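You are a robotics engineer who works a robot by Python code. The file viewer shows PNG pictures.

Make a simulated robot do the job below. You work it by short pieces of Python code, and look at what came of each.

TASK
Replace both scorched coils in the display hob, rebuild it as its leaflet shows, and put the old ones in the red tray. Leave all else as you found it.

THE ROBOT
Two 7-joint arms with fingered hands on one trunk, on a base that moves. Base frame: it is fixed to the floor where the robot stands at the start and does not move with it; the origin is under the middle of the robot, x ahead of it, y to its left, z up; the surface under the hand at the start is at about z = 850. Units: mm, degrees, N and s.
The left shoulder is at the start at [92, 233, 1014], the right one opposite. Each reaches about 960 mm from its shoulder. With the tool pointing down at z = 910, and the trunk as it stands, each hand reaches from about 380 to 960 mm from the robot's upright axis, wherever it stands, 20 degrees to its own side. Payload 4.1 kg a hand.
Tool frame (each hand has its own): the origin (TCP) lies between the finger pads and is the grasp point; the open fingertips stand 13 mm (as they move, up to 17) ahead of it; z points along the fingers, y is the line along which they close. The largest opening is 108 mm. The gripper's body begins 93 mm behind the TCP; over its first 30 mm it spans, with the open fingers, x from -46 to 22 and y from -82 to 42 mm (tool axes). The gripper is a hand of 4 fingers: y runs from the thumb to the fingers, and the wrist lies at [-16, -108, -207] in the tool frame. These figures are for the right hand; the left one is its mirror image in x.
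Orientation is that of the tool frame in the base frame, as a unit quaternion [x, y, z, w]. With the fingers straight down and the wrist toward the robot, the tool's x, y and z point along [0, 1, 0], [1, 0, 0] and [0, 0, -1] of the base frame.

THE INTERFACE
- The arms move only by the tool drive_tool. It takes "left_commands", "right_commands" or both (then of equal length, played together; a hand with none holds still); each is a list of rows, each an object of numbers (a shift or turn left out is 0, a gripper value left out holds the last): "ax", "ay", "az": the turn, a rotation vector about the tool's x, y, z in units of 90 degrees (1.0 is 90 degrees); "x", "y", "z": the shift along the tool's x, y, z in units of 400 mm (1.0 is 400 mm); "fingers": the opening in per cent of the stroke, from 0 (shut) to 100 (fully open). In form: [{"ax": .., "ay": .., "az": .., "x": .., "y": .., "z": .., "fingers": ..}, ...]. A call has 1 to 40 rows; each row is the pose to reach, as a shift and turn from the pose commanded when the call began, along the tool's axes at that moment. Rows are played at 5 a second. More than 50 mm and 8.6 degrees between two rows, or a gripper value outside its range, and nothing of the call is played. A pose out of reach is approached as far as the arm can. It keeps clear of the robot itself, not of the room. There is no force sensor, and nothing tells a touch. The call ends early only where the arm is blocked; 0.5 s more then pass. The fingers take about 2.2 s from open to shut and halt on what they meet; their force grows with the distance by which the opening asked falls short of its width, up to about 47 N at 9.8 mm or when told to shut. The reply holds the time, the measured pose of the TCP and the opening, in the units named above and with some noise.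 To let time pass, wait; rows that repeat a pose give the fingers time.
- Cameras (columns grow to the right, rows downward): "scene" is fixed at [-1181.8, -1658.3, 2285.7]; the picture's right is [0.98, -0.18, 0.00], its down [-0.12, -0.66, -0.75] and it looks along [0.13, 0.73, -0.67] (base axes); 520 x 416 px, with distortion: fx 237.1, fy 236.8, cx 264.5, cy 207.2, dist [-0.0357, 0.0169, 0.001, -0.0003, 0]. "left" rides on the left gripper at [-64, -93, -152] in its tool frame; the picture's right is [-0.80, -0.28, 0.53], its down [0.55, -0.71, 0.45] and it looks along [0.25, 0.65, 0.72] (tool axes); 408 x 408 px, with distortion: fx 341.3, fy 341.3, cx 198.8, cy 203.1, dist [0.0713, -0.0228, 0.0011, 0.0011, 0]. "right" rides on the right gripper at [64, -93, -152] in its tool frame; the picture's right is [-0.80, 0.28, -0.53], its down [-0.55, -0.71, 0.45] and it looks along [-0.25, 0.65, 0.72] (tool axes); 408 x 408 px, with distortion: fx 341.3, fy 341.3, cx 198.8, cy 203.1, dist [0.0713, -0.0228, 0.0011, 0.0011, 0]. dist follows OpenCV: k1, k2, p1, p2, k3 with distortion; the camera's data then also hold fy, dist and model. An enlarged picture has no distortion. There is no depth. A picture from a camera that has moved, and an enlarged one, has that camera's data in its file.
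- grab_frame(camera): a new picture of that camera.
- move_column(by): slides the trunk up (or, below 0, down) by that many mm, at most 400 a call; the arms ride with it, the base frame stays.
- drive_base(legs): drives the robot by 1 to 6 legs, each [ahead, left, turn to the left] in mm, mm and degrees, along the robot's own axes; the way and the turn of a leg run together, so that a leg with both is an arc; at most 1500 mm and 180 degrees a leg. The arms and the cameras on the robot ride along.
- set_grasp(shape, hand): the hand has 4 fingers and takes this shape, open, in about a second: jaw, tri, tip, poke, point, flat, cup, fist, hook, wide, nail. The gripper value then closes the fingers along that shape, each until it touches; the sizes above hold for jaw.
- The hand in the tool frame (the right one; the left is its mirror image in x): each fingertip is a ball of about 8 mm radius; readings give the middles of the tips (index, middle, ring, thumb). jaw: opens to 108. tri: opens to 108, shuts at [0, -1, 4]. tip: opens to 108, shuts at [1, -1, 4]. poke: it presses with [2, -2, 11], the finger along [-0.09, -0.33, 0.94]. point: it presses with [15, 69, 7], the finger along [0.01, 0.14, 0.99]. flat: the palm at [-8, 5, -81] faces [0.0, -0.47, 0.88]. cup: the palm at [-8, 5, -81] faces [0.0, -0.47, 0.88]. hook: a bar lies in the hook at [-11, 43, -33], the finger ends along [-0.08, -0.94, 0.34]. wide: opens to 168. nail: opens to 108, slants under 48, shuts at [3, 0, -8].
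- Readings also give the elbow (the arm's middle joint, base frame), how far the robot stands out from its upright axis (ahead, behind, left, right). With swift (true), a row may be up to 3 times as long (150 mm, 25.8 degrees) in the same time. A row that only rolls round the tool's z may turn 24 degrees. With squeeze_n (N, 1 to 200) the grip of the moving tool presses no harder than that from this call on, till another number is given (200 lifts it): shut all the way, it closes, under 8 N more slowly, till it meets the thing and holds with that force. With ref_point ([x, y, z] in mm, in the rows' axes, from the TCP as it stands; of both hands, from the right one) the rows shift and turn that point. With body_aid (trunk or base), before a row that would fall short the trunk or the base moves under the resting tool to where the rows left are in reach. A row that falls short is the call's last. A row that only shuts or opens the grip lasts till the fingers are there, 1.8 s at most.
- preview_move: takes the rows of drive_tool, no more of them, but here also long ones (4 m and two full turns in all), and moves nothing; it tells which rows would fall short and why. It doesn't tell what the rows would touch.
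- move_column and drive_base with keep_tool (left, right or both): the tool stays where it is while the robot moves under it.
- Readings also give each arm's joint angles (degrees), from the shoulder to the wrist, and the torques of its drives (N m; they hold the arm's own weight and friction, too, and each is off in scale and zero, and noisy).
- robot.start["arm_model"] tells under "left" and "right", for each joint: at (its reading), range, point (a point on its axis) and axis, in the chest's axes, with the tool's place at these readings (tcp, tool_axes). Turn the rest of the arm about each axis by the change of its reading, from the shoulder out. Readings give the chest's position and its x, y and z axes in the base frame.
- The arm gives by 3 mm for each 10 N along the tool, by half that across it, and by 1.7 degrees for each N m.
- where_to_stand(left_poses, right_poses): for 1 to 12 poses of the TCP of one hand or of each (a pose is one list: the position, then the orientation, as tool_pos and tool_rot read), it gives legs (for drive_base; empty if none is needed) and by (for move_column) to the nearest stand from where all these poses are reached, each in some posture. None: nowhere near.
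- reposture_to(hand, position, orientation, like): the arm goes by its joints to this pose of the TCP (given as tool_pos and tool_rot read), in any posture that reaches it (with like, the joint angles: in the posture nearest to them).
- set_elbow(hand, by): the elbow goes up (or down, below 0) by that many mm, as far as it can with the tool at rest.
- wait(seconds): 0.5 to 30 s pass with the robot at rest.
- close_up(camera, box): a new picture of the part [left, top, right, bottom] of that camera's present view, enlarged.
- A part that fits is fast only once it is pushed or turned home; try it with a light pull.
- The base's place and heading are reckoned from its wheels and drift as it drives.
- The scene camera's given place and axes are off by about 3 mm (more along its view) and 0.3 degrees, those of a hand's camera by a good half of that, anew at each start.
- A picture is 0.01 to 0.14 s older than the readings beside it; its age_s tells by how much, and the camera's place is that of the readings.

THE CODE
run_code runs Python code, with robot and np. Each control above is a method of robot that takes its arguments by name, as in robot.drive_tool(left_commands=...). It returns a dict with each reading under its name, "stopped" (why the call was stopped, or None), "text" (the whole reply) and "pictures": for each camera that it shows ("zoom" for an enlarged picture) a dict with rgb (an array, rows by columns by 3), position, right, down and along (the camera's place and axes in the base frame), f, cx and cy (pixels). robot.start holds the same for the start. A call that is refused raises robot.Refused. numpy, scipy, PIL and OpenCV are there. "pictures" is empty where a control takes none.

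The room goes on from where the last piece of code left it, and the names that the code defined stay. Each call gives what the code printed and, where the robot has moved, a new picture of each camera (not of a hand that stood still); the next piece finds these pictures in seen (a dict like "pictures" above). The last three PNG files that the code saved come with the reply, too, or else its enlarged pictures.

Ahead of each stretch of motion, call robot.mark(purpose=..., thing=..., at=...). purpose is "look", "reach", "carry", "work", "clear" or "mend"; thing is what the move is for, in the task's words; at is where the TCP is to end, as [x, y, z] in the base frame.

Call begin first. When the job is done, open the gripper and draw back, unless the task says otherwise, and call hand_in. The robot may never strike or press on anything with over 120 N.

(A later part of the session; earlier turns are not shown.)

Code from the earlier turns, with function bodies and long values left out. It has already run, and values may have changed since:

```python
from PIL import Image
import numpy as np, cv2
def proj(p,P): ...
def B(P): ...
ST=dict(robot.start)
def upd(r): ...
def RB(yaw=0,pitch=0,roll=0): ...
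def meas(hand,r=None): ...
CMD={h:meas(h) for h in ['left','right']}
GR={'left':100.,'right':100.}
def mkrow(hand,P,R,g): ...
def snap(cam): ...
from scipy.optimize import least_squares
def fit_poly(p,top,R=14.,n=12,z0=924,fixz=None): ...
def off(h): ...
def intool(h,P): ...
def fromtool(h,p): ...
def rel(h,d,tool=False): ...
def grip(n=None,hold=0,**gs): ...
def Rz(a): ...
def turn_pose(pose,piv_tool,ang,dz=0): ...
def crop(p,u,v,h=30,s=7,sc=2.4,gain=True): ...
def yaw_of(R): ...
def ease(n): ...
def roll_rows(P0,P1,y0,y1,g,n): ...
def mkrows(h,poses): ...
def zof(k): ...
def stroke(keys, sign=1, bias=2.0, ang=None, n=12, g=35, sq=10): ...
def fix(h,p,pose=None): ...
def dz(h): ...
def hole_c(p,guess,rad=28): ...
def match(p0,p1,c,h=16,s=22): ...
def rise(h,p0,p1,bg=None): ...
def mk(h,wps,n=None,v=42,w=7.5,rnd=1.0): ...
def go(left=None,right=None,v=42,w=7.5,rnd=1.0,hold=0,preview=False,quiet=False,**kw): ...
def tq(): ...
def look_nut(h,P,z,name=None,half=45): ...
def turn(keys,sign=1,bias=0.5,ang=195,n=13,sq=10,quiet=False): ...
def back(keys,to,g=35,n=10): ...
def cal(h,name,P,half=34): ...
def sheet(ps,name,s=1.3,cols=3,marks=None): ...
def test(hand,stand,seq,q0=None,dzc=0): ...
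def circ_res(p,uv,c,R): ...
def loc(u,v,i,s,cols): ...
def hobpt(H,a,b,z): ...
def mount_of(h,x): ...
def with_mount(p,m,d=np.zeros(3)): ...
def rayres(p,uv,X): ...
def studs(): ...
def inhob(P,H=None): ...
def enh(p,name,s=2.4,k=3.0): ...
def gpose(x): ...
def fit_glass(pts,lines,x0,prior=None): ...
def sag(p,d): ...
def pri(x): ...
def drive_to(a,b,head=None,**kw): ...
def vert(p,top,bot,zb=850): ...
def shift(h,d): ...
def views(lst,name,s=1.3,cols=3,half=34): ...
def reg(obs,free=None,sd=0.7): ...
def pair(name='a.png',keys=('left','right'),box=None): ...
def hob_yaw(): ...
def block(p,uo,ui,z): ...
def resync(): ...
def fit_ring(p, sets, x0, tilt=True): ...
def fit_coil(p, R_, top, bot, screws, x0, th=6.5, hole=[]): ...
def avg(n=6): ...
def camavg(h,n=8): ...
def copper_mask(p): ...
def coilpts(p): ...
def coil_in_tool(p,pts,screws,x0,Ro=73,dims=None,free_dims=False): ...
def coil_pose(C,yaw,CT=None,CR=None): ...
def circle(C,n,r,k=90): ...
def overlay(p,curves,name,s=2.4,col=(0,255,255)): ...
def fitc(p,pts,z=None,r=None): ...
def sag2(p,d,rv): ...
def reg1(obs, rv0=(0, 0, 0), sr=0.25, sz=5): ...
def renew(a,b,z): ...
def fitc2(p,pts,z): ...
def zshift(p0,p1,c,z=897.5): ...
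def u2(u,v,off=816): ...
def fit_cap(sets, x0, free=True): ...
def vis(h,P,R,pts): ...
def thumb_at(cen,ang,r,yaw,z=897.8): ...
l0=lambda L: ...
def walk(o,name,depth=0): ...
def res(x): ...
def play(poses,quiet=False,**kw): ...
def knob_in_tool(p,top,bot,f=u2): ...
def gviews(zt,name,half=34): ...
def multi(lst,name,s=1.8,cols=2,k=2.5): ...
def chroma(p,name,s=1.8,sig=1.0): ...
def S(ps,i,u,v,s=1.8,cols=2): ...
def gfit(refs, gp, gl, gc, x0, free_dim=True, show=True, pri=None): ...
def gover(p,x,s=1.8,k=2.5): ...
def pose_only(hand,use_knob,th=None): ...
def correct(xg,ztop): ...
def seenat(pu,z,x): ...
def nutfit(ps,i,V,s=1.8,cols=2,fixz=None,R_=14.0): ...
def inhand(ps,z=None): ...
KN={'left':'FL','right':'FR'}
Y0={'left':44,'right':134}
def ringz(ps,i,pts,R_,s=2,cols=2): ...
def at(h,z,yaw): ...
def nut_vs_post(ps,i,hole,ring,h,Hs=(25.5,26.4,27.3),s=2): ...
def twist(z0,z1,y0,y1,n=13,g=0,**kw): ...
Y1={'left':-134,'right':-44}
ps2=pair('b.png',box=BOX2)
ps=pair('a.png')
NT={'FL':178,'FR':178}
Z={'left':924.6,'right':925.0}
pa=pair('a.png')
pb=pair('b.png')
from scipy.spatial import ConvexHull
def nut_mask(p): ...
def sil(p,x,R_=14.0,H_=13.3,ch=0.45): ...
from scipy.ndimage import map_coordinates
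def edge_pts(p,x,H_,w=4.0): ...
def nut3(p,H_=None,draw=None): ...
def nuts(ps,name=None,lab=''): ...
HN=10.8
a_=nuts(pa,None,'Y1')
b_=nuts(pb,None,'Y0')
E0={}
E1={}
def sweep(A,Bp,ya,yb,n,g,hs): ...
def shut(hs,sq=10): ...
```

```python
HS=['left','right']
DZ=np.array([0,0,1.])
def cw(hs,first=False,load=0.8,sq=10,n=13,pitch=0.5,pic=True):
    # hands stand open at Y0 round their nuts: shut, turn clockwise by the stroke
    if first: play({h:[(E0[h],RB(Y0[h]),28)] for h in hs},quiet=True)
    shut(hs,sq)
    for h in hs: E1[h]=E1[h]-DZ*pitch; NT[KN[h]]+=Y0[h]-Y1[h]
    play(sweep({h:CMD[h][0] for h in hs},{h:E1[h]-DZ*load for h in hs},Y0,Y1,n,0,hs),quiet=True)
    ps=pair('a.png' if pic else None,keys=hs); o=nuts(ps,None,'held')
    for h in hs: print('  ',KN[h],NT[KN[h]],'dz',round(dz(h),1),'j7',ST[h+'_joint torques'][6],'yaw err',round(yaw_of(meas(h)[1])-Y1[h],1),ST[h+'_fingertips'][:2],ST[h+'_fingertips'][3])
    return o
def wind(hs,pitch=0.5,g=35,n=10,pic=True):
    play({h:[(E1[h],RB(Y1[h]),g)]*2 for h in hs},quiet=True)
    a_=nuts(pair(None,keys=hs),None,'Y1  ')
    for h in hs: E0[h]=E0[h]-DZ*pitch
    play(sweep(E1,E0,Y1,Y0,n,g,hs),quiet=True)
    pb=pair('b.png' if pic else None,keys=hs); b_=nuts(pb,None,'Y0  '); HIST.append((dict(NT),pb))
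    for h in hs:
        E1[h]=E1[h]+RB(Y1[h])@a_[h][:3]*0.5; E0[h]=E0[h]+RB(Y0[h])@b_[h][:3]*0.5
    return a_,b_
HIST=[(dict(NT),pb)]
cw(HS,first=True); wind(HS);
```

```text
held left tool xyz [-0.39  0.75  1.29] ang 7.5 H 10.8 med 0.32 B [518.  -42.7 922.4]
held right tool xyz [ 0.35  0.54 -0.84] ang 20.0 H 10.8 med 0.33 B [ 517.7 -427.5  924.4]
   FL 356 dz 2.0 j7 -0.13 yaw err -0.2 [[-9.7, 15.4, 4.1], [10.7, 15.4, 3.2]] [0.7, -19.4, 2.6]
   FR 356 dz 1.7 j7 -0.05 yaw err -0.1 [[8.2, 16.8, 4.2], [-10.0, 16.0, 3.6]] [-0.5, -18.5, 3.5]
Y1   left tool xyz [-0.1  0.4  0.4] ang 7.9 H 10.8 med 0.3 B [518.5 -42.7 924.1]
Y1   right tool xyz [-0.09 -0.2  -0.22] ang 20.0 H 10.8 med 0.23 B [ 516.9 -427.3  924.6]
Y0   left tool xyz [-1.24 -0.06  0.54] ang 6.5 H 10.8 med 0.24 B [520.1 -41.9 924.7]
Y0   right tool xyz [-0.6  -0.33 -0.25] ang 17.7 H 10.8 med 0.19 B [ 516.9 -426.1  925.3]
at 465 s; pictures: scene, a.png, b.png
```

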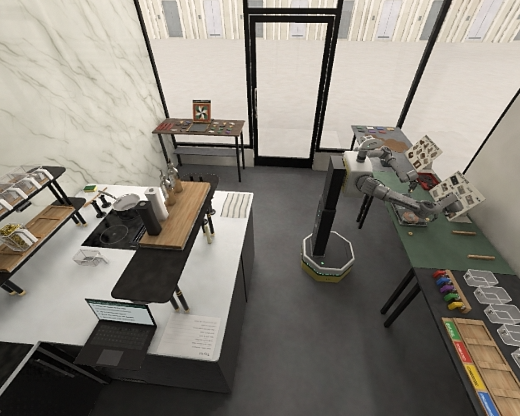

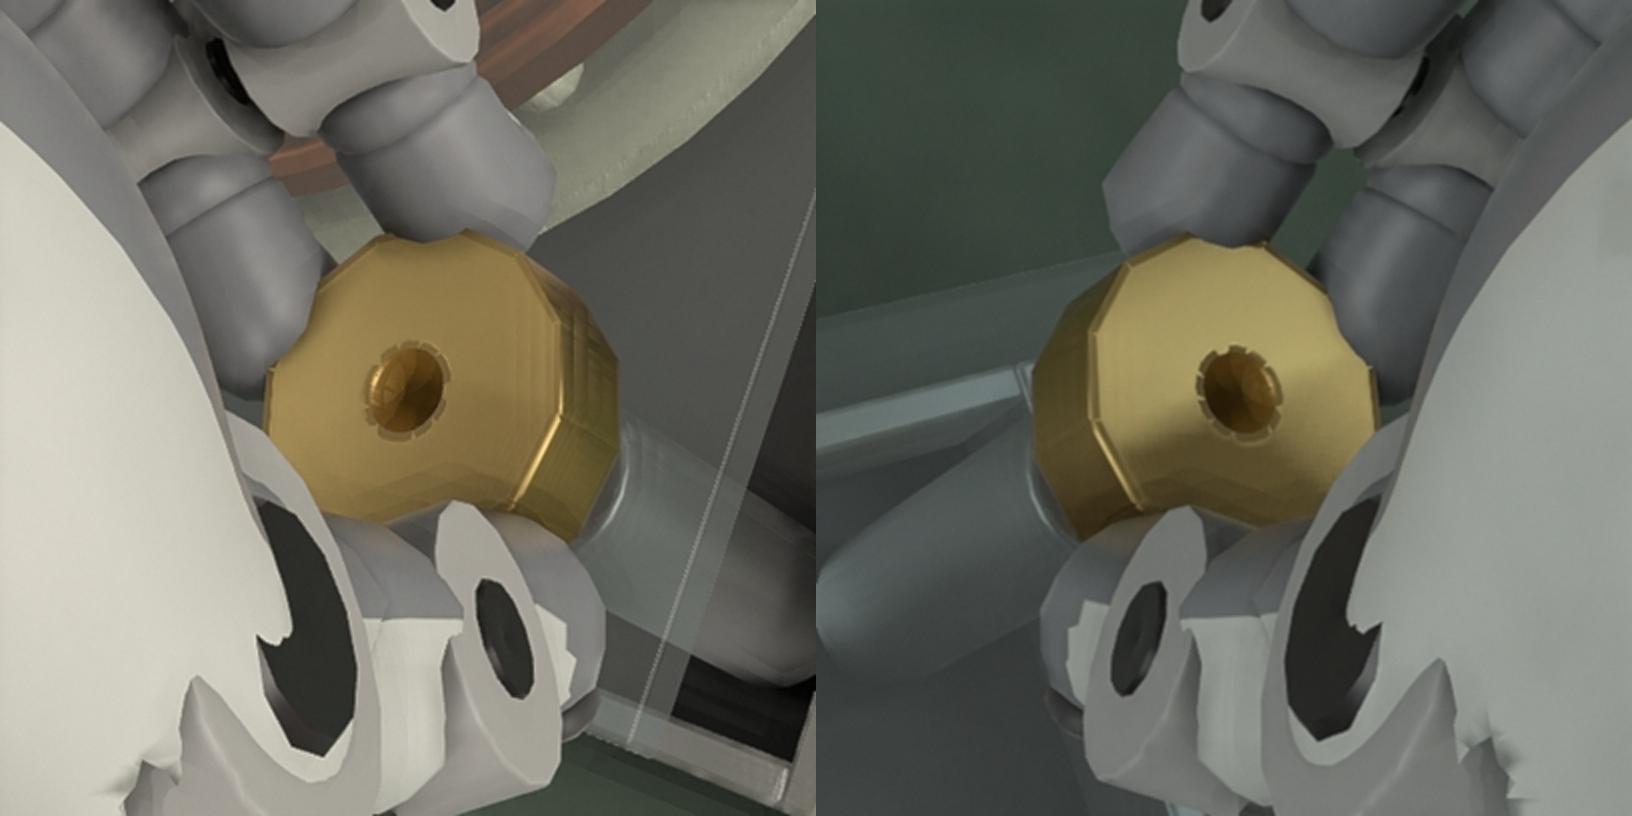

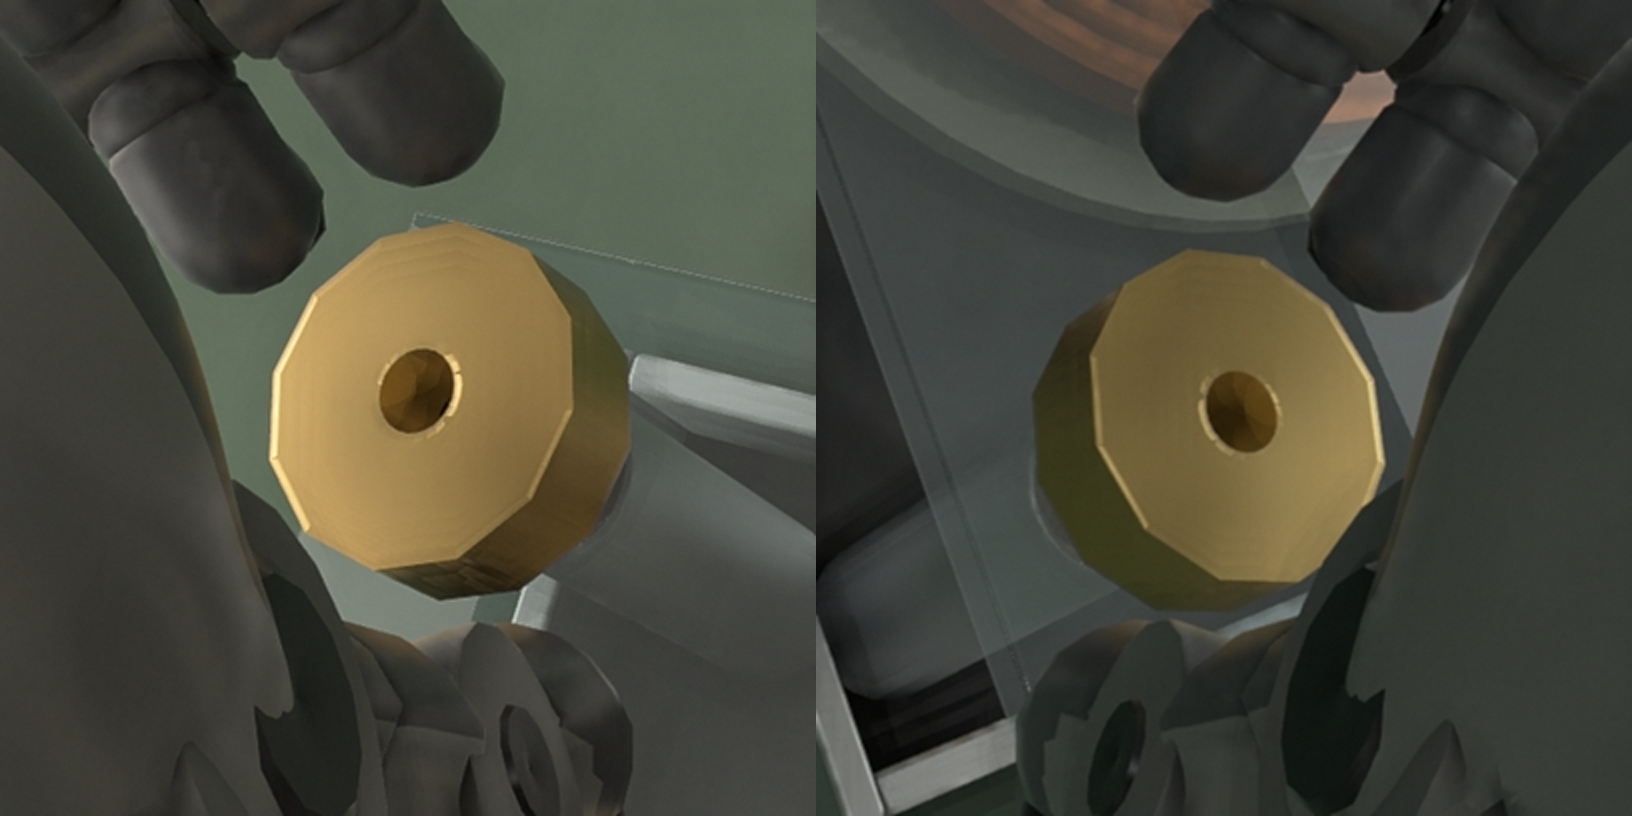

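```python
def cw(hs,load=0.8,sq=10,n=13,pitch=0.5,pic=True):
    shut(hs,sq)
    for h in hs: E1[h]=E1[h]-DZ*pitch; NT[KN[h]]+=Y0[h]-Y1[h]
    play(sweep({h:CMD[h][0] for h in hs},{h:E1[h]-DZ*load for h in hs},Y0,Y1,n,0,hs),quiet=True)
    for h in hs: print('  ',KN[h],NT[KN[h]],'dz',round(dz(h),1),'j7',ST[h+'_joint torques'][6],'yaw err',round(yaw_of(meas(h)[1])-Y1[h],1),ST[h+'_fingertips'][:2],ST[h+'_fingertips'][3])
    if pic: return pair(None,keys=hs)
def wind(hs,pitch=0.5,g=35,n=10):
    for h in hs: E0[h]=E0[h]-DZ*pitch
    rows=sweep(E1,E0,Y1,Y0,n,g,hs)
    play({h:[(E1[h],RB(Y1[h]),g)]*3+rows[h] for h in hs},quiet=True)
    pb=pair(None,keys=hs); HIST.append((dict(NT),pb)); return pb
def show(ps,name): Image.fromarray(np.hstack([cv2.resize(ps[h]['rgb'],None,fx=2,fy=2,interpolation=cv2.INTER_CUBIC) for h in ps])).save(name)
res=[]
for k in range(2):
    a=cw(HS); b=wind(HS); res.append((a,b))
for a,b in res: nuts(a,None,'held'); o=nuts(b,None,'Y0  ')
show(a,'a.png'); show(b,'b.png')
```

```text
FL 534 dz 3.2 j7 0.0 yaw err -0.4 [[-8.8, 15.0, 4.1], [10.0, 13.1, 4.1]] [0.8, -19.9, 3.2]
   FR 534 dz 2.7 j7 0.13 yaw err 0.3 [[10.1, 15.7, 4.0], [-9.4, 14.5, 4.5]] [-1.7, -19.7, 3.7]
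   FL 712 dz 2.1 j7 -0.26 yaw err -0.3 [[-9.7, 15.1, 5.6], [9.4, 15.5, 3.9]] [1.7, -19.8, 3.3]
   FR 712 dz 2.3 j7 -0.02 yaw err -0.2 [[9.2, 16.3, 3.9], [-8.4, 15.5, 3.8]] [-0.5, -20.0, 3.4]
held left tool xyz [ 0.31 -0.87  1.99] ang 4.1 H 10.8 med 0.44 B [519.5 -42.2 921. ]
held right tool xyz [ 0.69 -0.5  -0.23] ang 17.3 H 10.8 med 0.31 B [ 517.1 -426.5  923.4]
Y0   left tool xyz [ 0.29  0.26 -0.05] ang 2.1 H 10.8 med 0.34 B [519.6 -41.  924.6]
Y0   right tool xyz [-0.9  -0.15  0.71] ang 15.7 H 10.8 med 0.22 B [ 517.3 -425.6  923.9]
held left tool xyz [0.8  0.39 1.14] ang 24.5 H 10.8 med 0.39 B [519.  -43.4 921.3]
held right tool xyz [ 0.19 -0.15  0.35] ang 14.3 H 10.8 med 0.24 B [ 517.  -427.1  922.3]
Y0   left tool xyz [0.11 0.08 0.63] ang 22.9 H 10.8 med 0.26 B [519.6 -41.3 923.4]
Y0   right tool xyz [-0.06 -0.29  0.14] ang 13.4 H 10.8 med 0.2 B [ 516.8 -426.3  924. ]
at 483 s; pictures: scene, a.png, b.png
```

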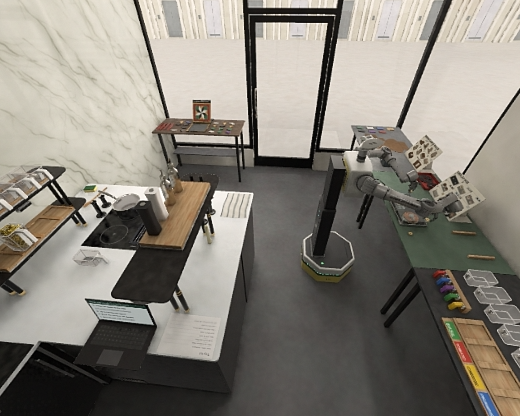

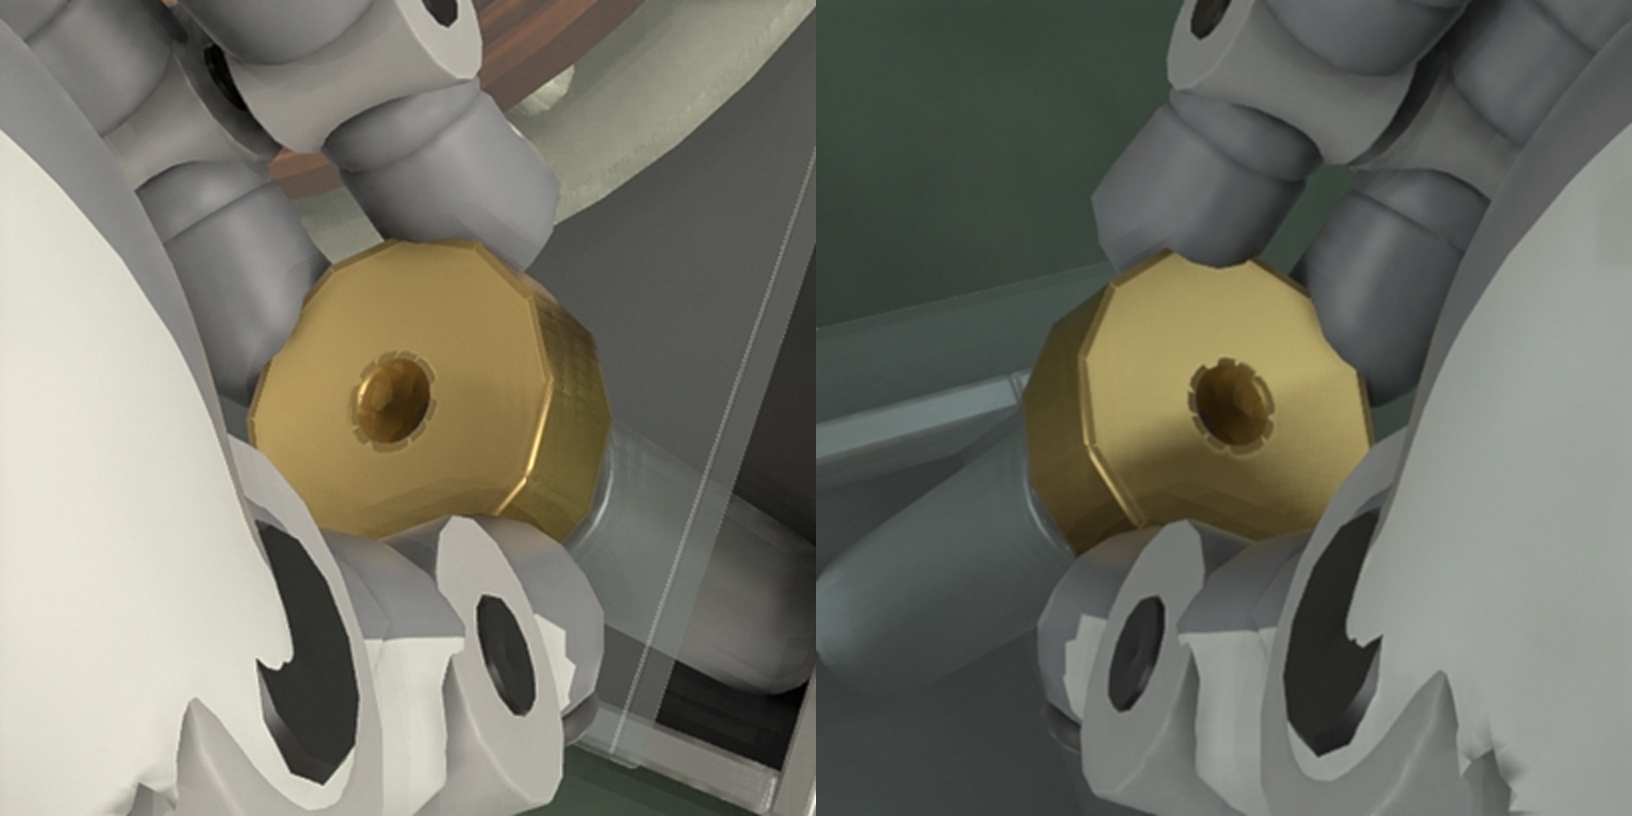

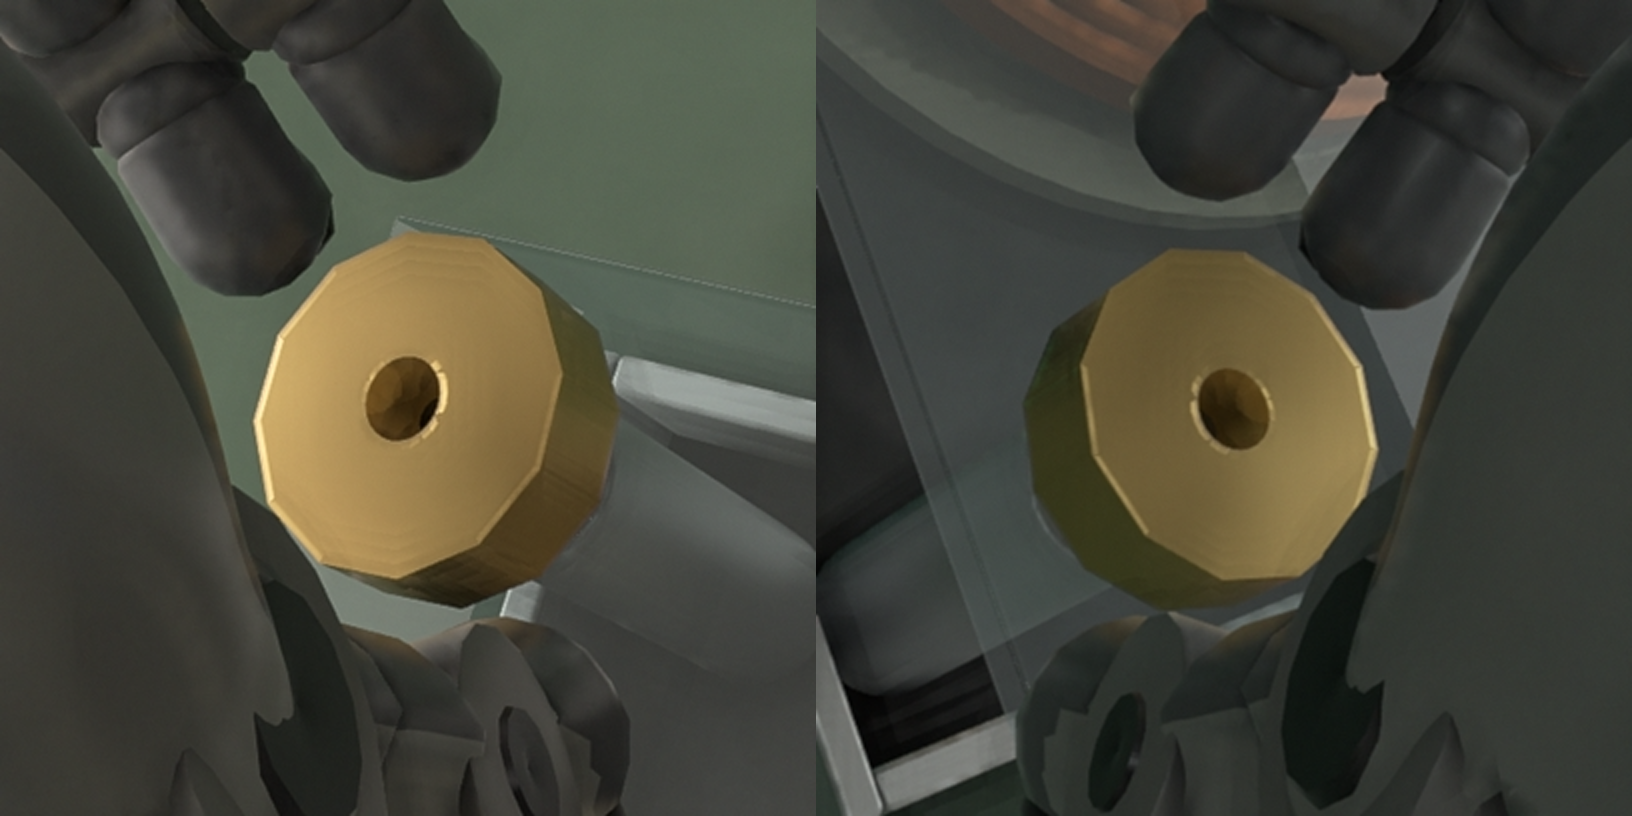

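```python
res=[]
for k in range(3):
    a=cw(HS,load=0.3); 
    if any(abs(yaw_of(meas(h)[1])-Y1[h])>1.2 for h in HS): print('resistance'); res.append((a,None)); break
    b=wind(HS); res.append((a,b))
for a,b in res:
    nuts(a,None,'held')
    if b: o=nuts(b,None,'Y0  ')
show(a,'a.png'); 
if b: show(b,'b.png')
```

```text
FL 890 dz 1.9 j7 -0.12 yaw err -0.1 [[-9.6, 15.9, 3.4], [8.9, 16.2, 3.7]] [1.2, -18.8, 2.4]
   FR 890 dz 3.1 j7 -0.05 yaw err -0.1 [[8.9, 15.7, 5.2], [-9.4, 15.7, 4.1]] [-1.2, -20.2, 3.2]
   FL 1068 dz 1.1 j7 0.02 yaw err -0.1 [[-9.8, 15.2, 3.6], [8.8, 17.1, 4.2]] [1.2, -19.0, 2.1]
   FR 1068 dz 1.4 j7 -0.12 yaw err -0.2 [[10.2, 15.8, 3.5], [-8.7, 16.9, 4.3]] [-0.8, -18.4, 3.9]
   FL 1246 dz 0.6 j7 -0.19 yaw err -0.0 [[-8.8, 15.8, 4.3], [8.6, 17.1, 4.1]] [0.8, -19.0, 3.2]
   FR 1246 dz 3.4 j7 -0.08 yaw err -0.2 [[10.1, 15.7, 4.2], [-9.8, 16.6, 4.2]] [-0.5, -18.8, 2.4]
held left tool xyz [-0.01  0.94  1.61] ang 20.4 H 10.8 med 0.24 B [518.  -43.3 920.9]
held right tool xyz [-0.56  0.17  0.75] ang 9.9 H 10.8 med 0.23 B [ 516.7 -427.8  921.9]
Y0   left tool xyz [ 0.53 -0.14 -0.81] ang 19.2 H 10.8 med 0.3 B [519.2 -41.1 924.3]
Y0   right tool xyz [-0.44  0.11 -0.52] ang 8.6 H 10.8 med 0.22 B [ 516.8 -425.8  924.2]
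held left tool xyz [0.79 0.9  0.24] ang 13.7 H 10.8 med 0.38 B [518.6 -43.8 921.8]
held right tool xyz [-0.44  0.24 -0.11] ang 4.1 H 10.8 med 0.24 B [ 516.8 -427.8  922.3]
Y0   left tool xyz [ 0.4  -0.81 -0.55] ang 11.5 H 10.8 med 0.41 B [518.8 -41.7 923.6]
Y0   right tool xyz [-1.11 -0.09  0.27] ang 1.5 H 10.8 med 0.22 B [ 517.4 -425.4  922.9]
held left tool xyz [1.32 1.18 0.16] ang 7.3 H 10.8 med 0.4 B [518.8 -44.4 921.3]
held right tool xyz [0.19 0.05 0.34] ang 26.0 H 10.8 med 0.3 B [ 517.1 -427.2  921.3]
Y0   left tool xyz [ 1.   -0.96 -1.12] ang 5.8 H 10.8 med 0.38 B [518.3 -41.3 923.6]
Y0   right tool xyz [-0.74  0.18 -0.01] ang 24.0 H 10.8 med 0.2 B [ 516.9 -425.5  922.7]
at 511 s; pictures: scene, a.png, b.png
```

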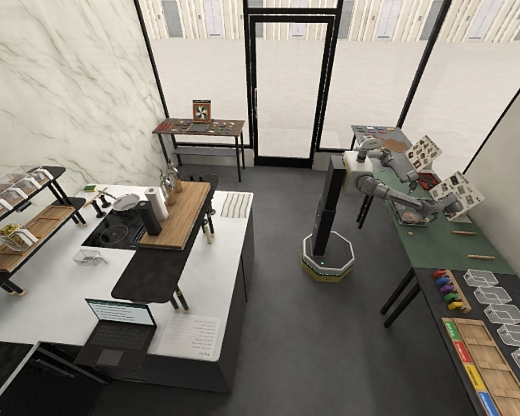

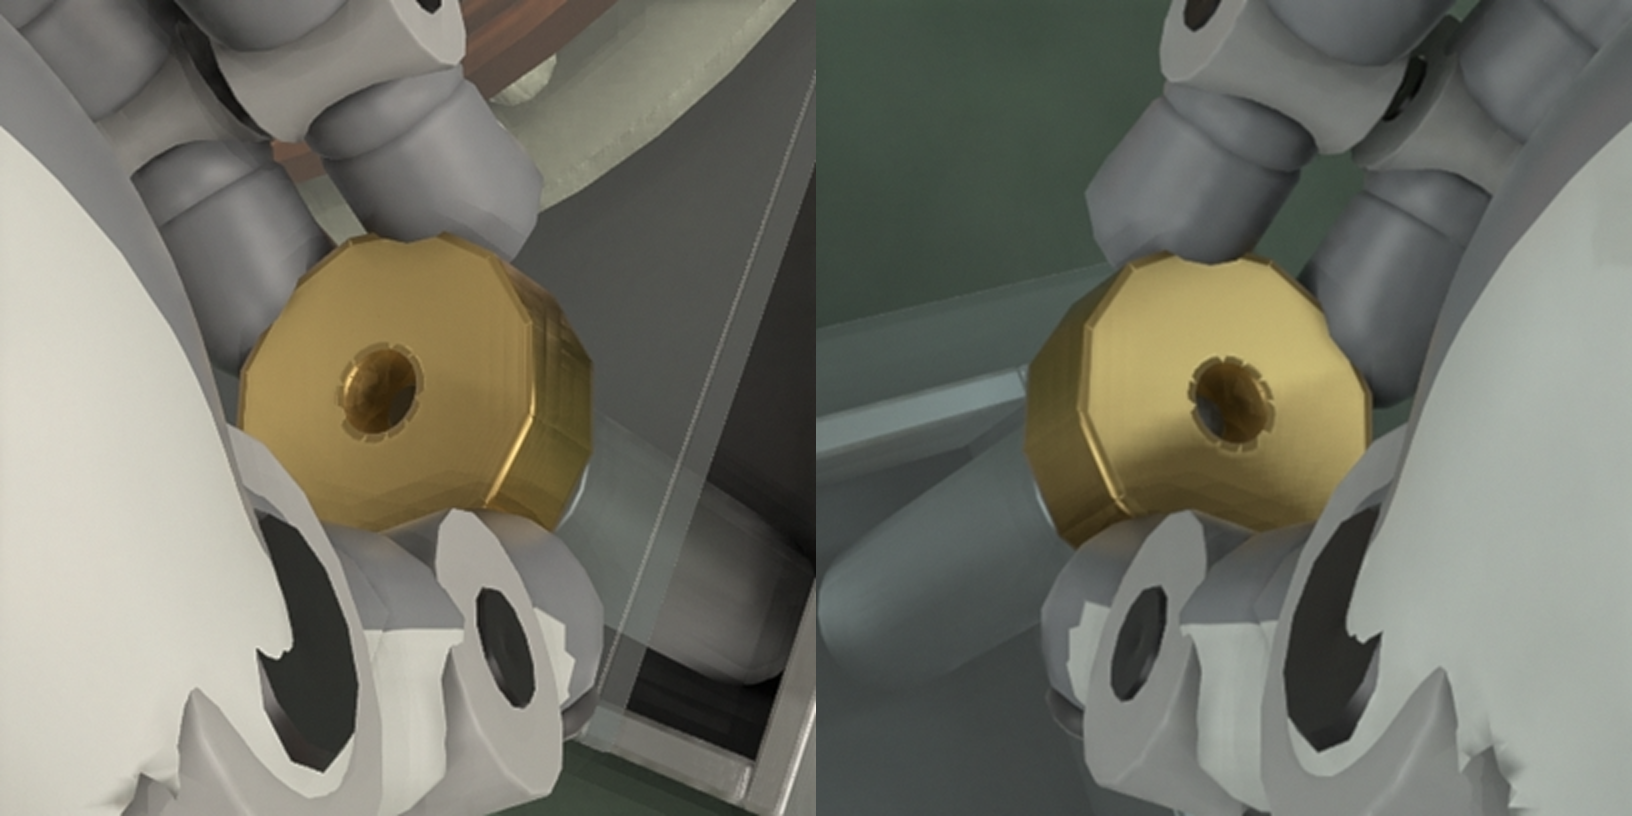

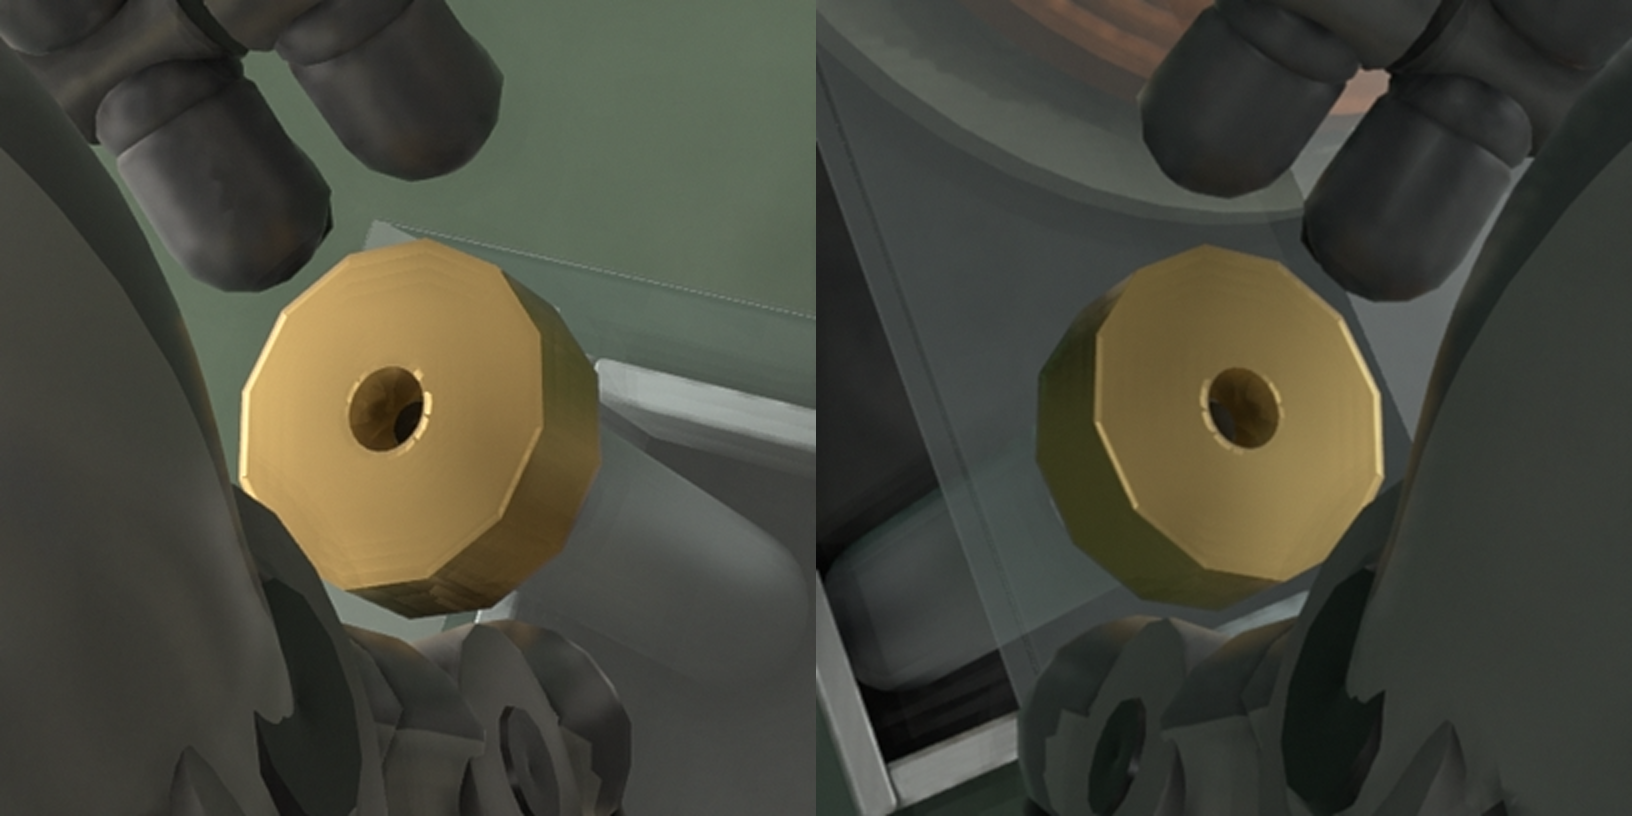

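```python
E1['left']=E1['left']+RB(Y1['left'])@np.array([0.7,0.6,0])
a=cw(HS,load=0.3)
nuts(a,None,'held'); show(a,'a.png')
print([ [round(np.mean([robot.grab_frame(camera=h).get(h+'_joint torques',[0]*7)[6] for _ in range(1)]),2)] for h in HS])
```

```text
FL 1424 dz 0.6 j7 -0.13 yaw err -0.1 [[-9.4, 15.5, 3.6], [9.1, 13.4, 4.2]] [1.4, -20.9, 3.4]
   FR 1424 dz 1.7 j7 -0.04 yaw err -0.2 [[10.3, 17.0, 3.4], [-10.2, 15.4, 4.0]] [-0.2, -18.4, 2.5]
held left tool xyz [-1.61 -0.65 -0.33] ang 21.7 H 10.8 med 0.35 B [518.1 -41.9 921.3]
held right tool xyz [-0.17  0.71 -0.03] ang 20.5 H 10.8 med 0.27 B [ 517.3 -427.9  921.2]
[[np.float64(0.0)], [np.float64(0.0)]]
at 516 s; pictures: scene, right, left, a.png
```

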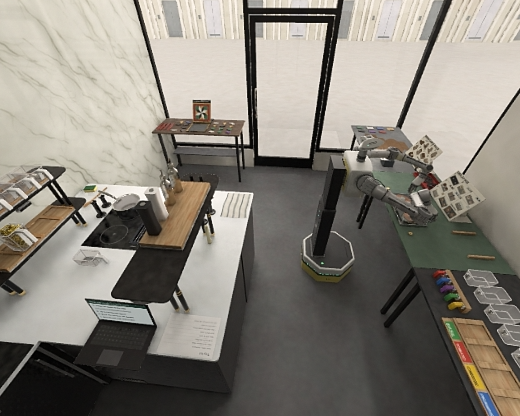

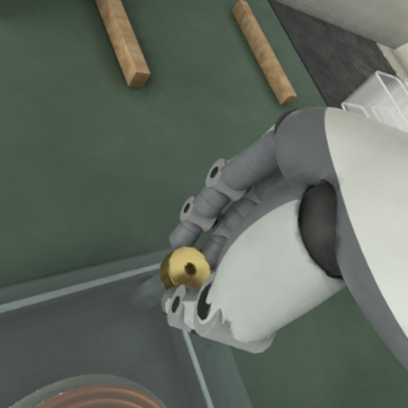

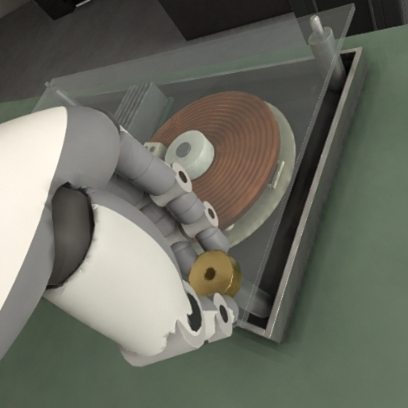

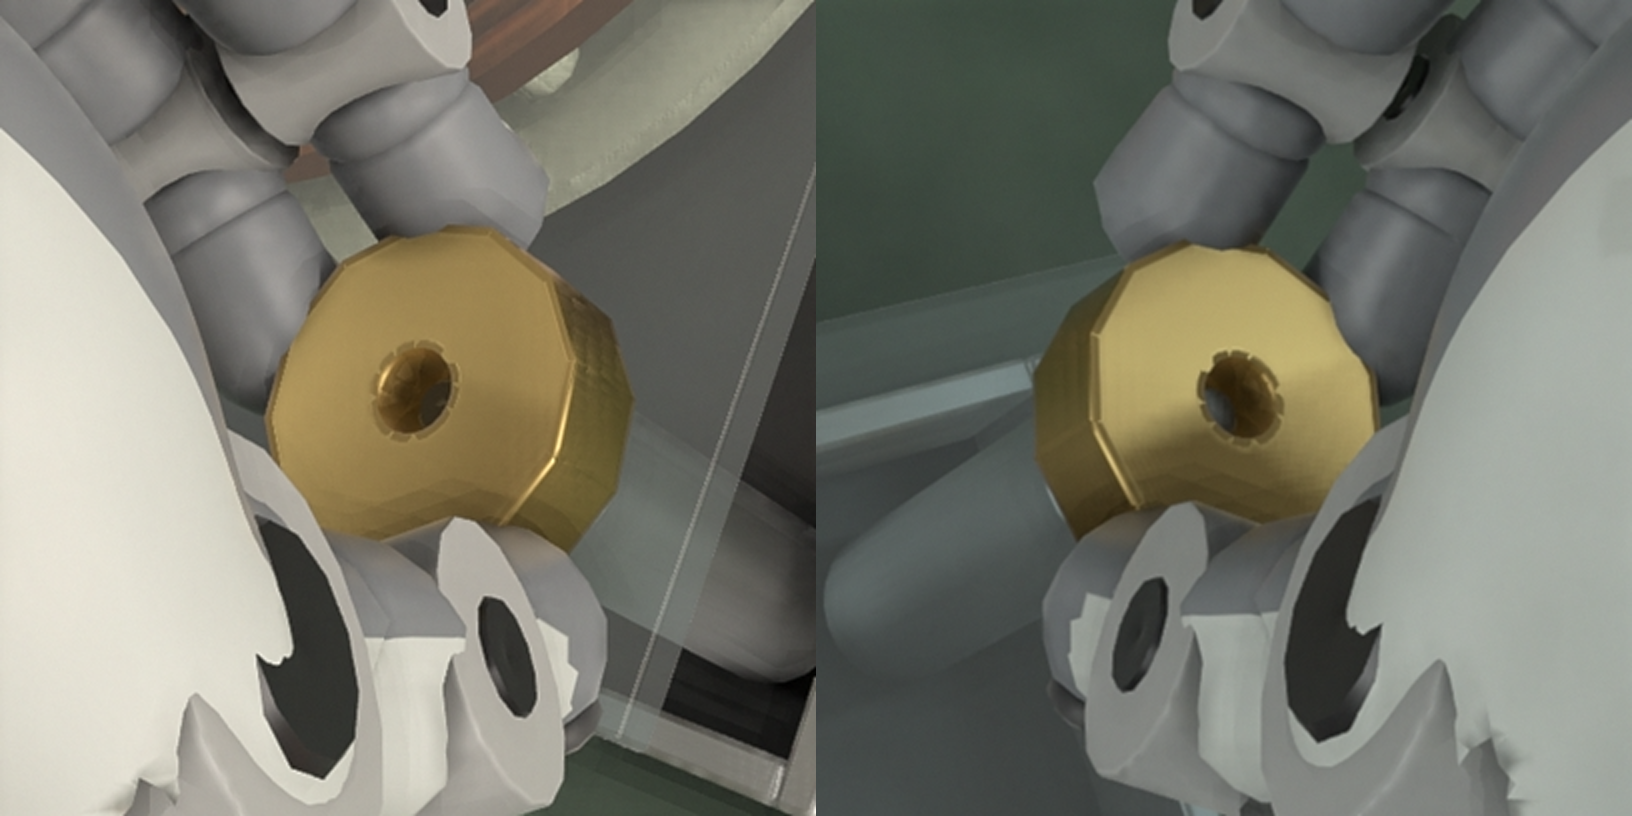

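```python
E1['left']=E1['left']-RB(Y1['left'])@np.array([0.7,0.4,0])
b=wind(HS,pitch=0.3); ob=nuts(b,None,'Y0  '); show(b,'b.png')
def part(hs,f0,f1,n=6,load=0.3):
    rows={h:[(E0[h]+(E1[h]-DZ*load-E0[h])*(f0+(f1-f0)*s_),RB(Y0[h]+(Y1[h]-Y0[h])*(f0+(f1-f0)*s_)),0) for s_ in ease(n)] for h in hs}
    play(rows,quiet=True)
    for h in hs:
        NT[KN[h]]+=round((Y0[h]-Y1[h])*(f1-f0))
        print('  ',KN[h],NT[KN[h]],'dz',round(dz(h),1),'j7',ST[h+'_joint torques'][6],'yaw err',round(yaw_of(meas(h)[1])-yaw_of(CMD[h][1]),1),ST[h+'_fingertips'][:2],ST[h+'_fingertips'][3])
    return pair(None,keys=hs)
shut(HS); g0=pair(None)
a=part(HS,0,0.4)
nuts(g0,None,'grip'); nuts(a,None,'held'); show(a,'a.png')
```

```text
Y0   left tool xyz [ 1.2  -0.45 -0.18] ang 20.5 H 10.8 med 0.33 B [518.5 -40.8 922.4]
Y0   right tool xyz [-0.04 -0.43  0.34] ang 18.9 H 10.8 med 0.2 B [ 516.8 -426.4  922. ]
   FL 1495 dz 2.6 j7 -0.21 yaw err -0.2 [[-10.0, 14.6, 4.0], [9.6, 14.7, 5.1]] [1.1, -20.5, 3.4]
   FR 1495 dz 1.6 j7 0.14 yaw err -0.2 [[11.0, 17.7, 3.8], [-8.6, 17.1, 4.4]] [-0.9, -17.6, 2.3]
grip left tool xyz [ 0.9  -1.52 -1.18] ang 19.9 H 10.8 med 0.42 B [517.9 -41.8 923.4]
grip right tool xyz [-0.15 -0.16 -0.09] ang 18.8 H 10.8 med 0.37 B [ 516.7 -426.2  922.4]
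held left tool xyz [ 0.61 -0.61  0.38] ang 16.2 H 10.8 med 0.27 B [518.9 -41.1 921.3]
held right tool xyz [-0.01  1.14  0.16] ang 14.5 H 10.8 med 0.36 B [ 517.2 -425.6  921.7]
at 524 s; pictures: scene, right, left, b.png, a.png
```

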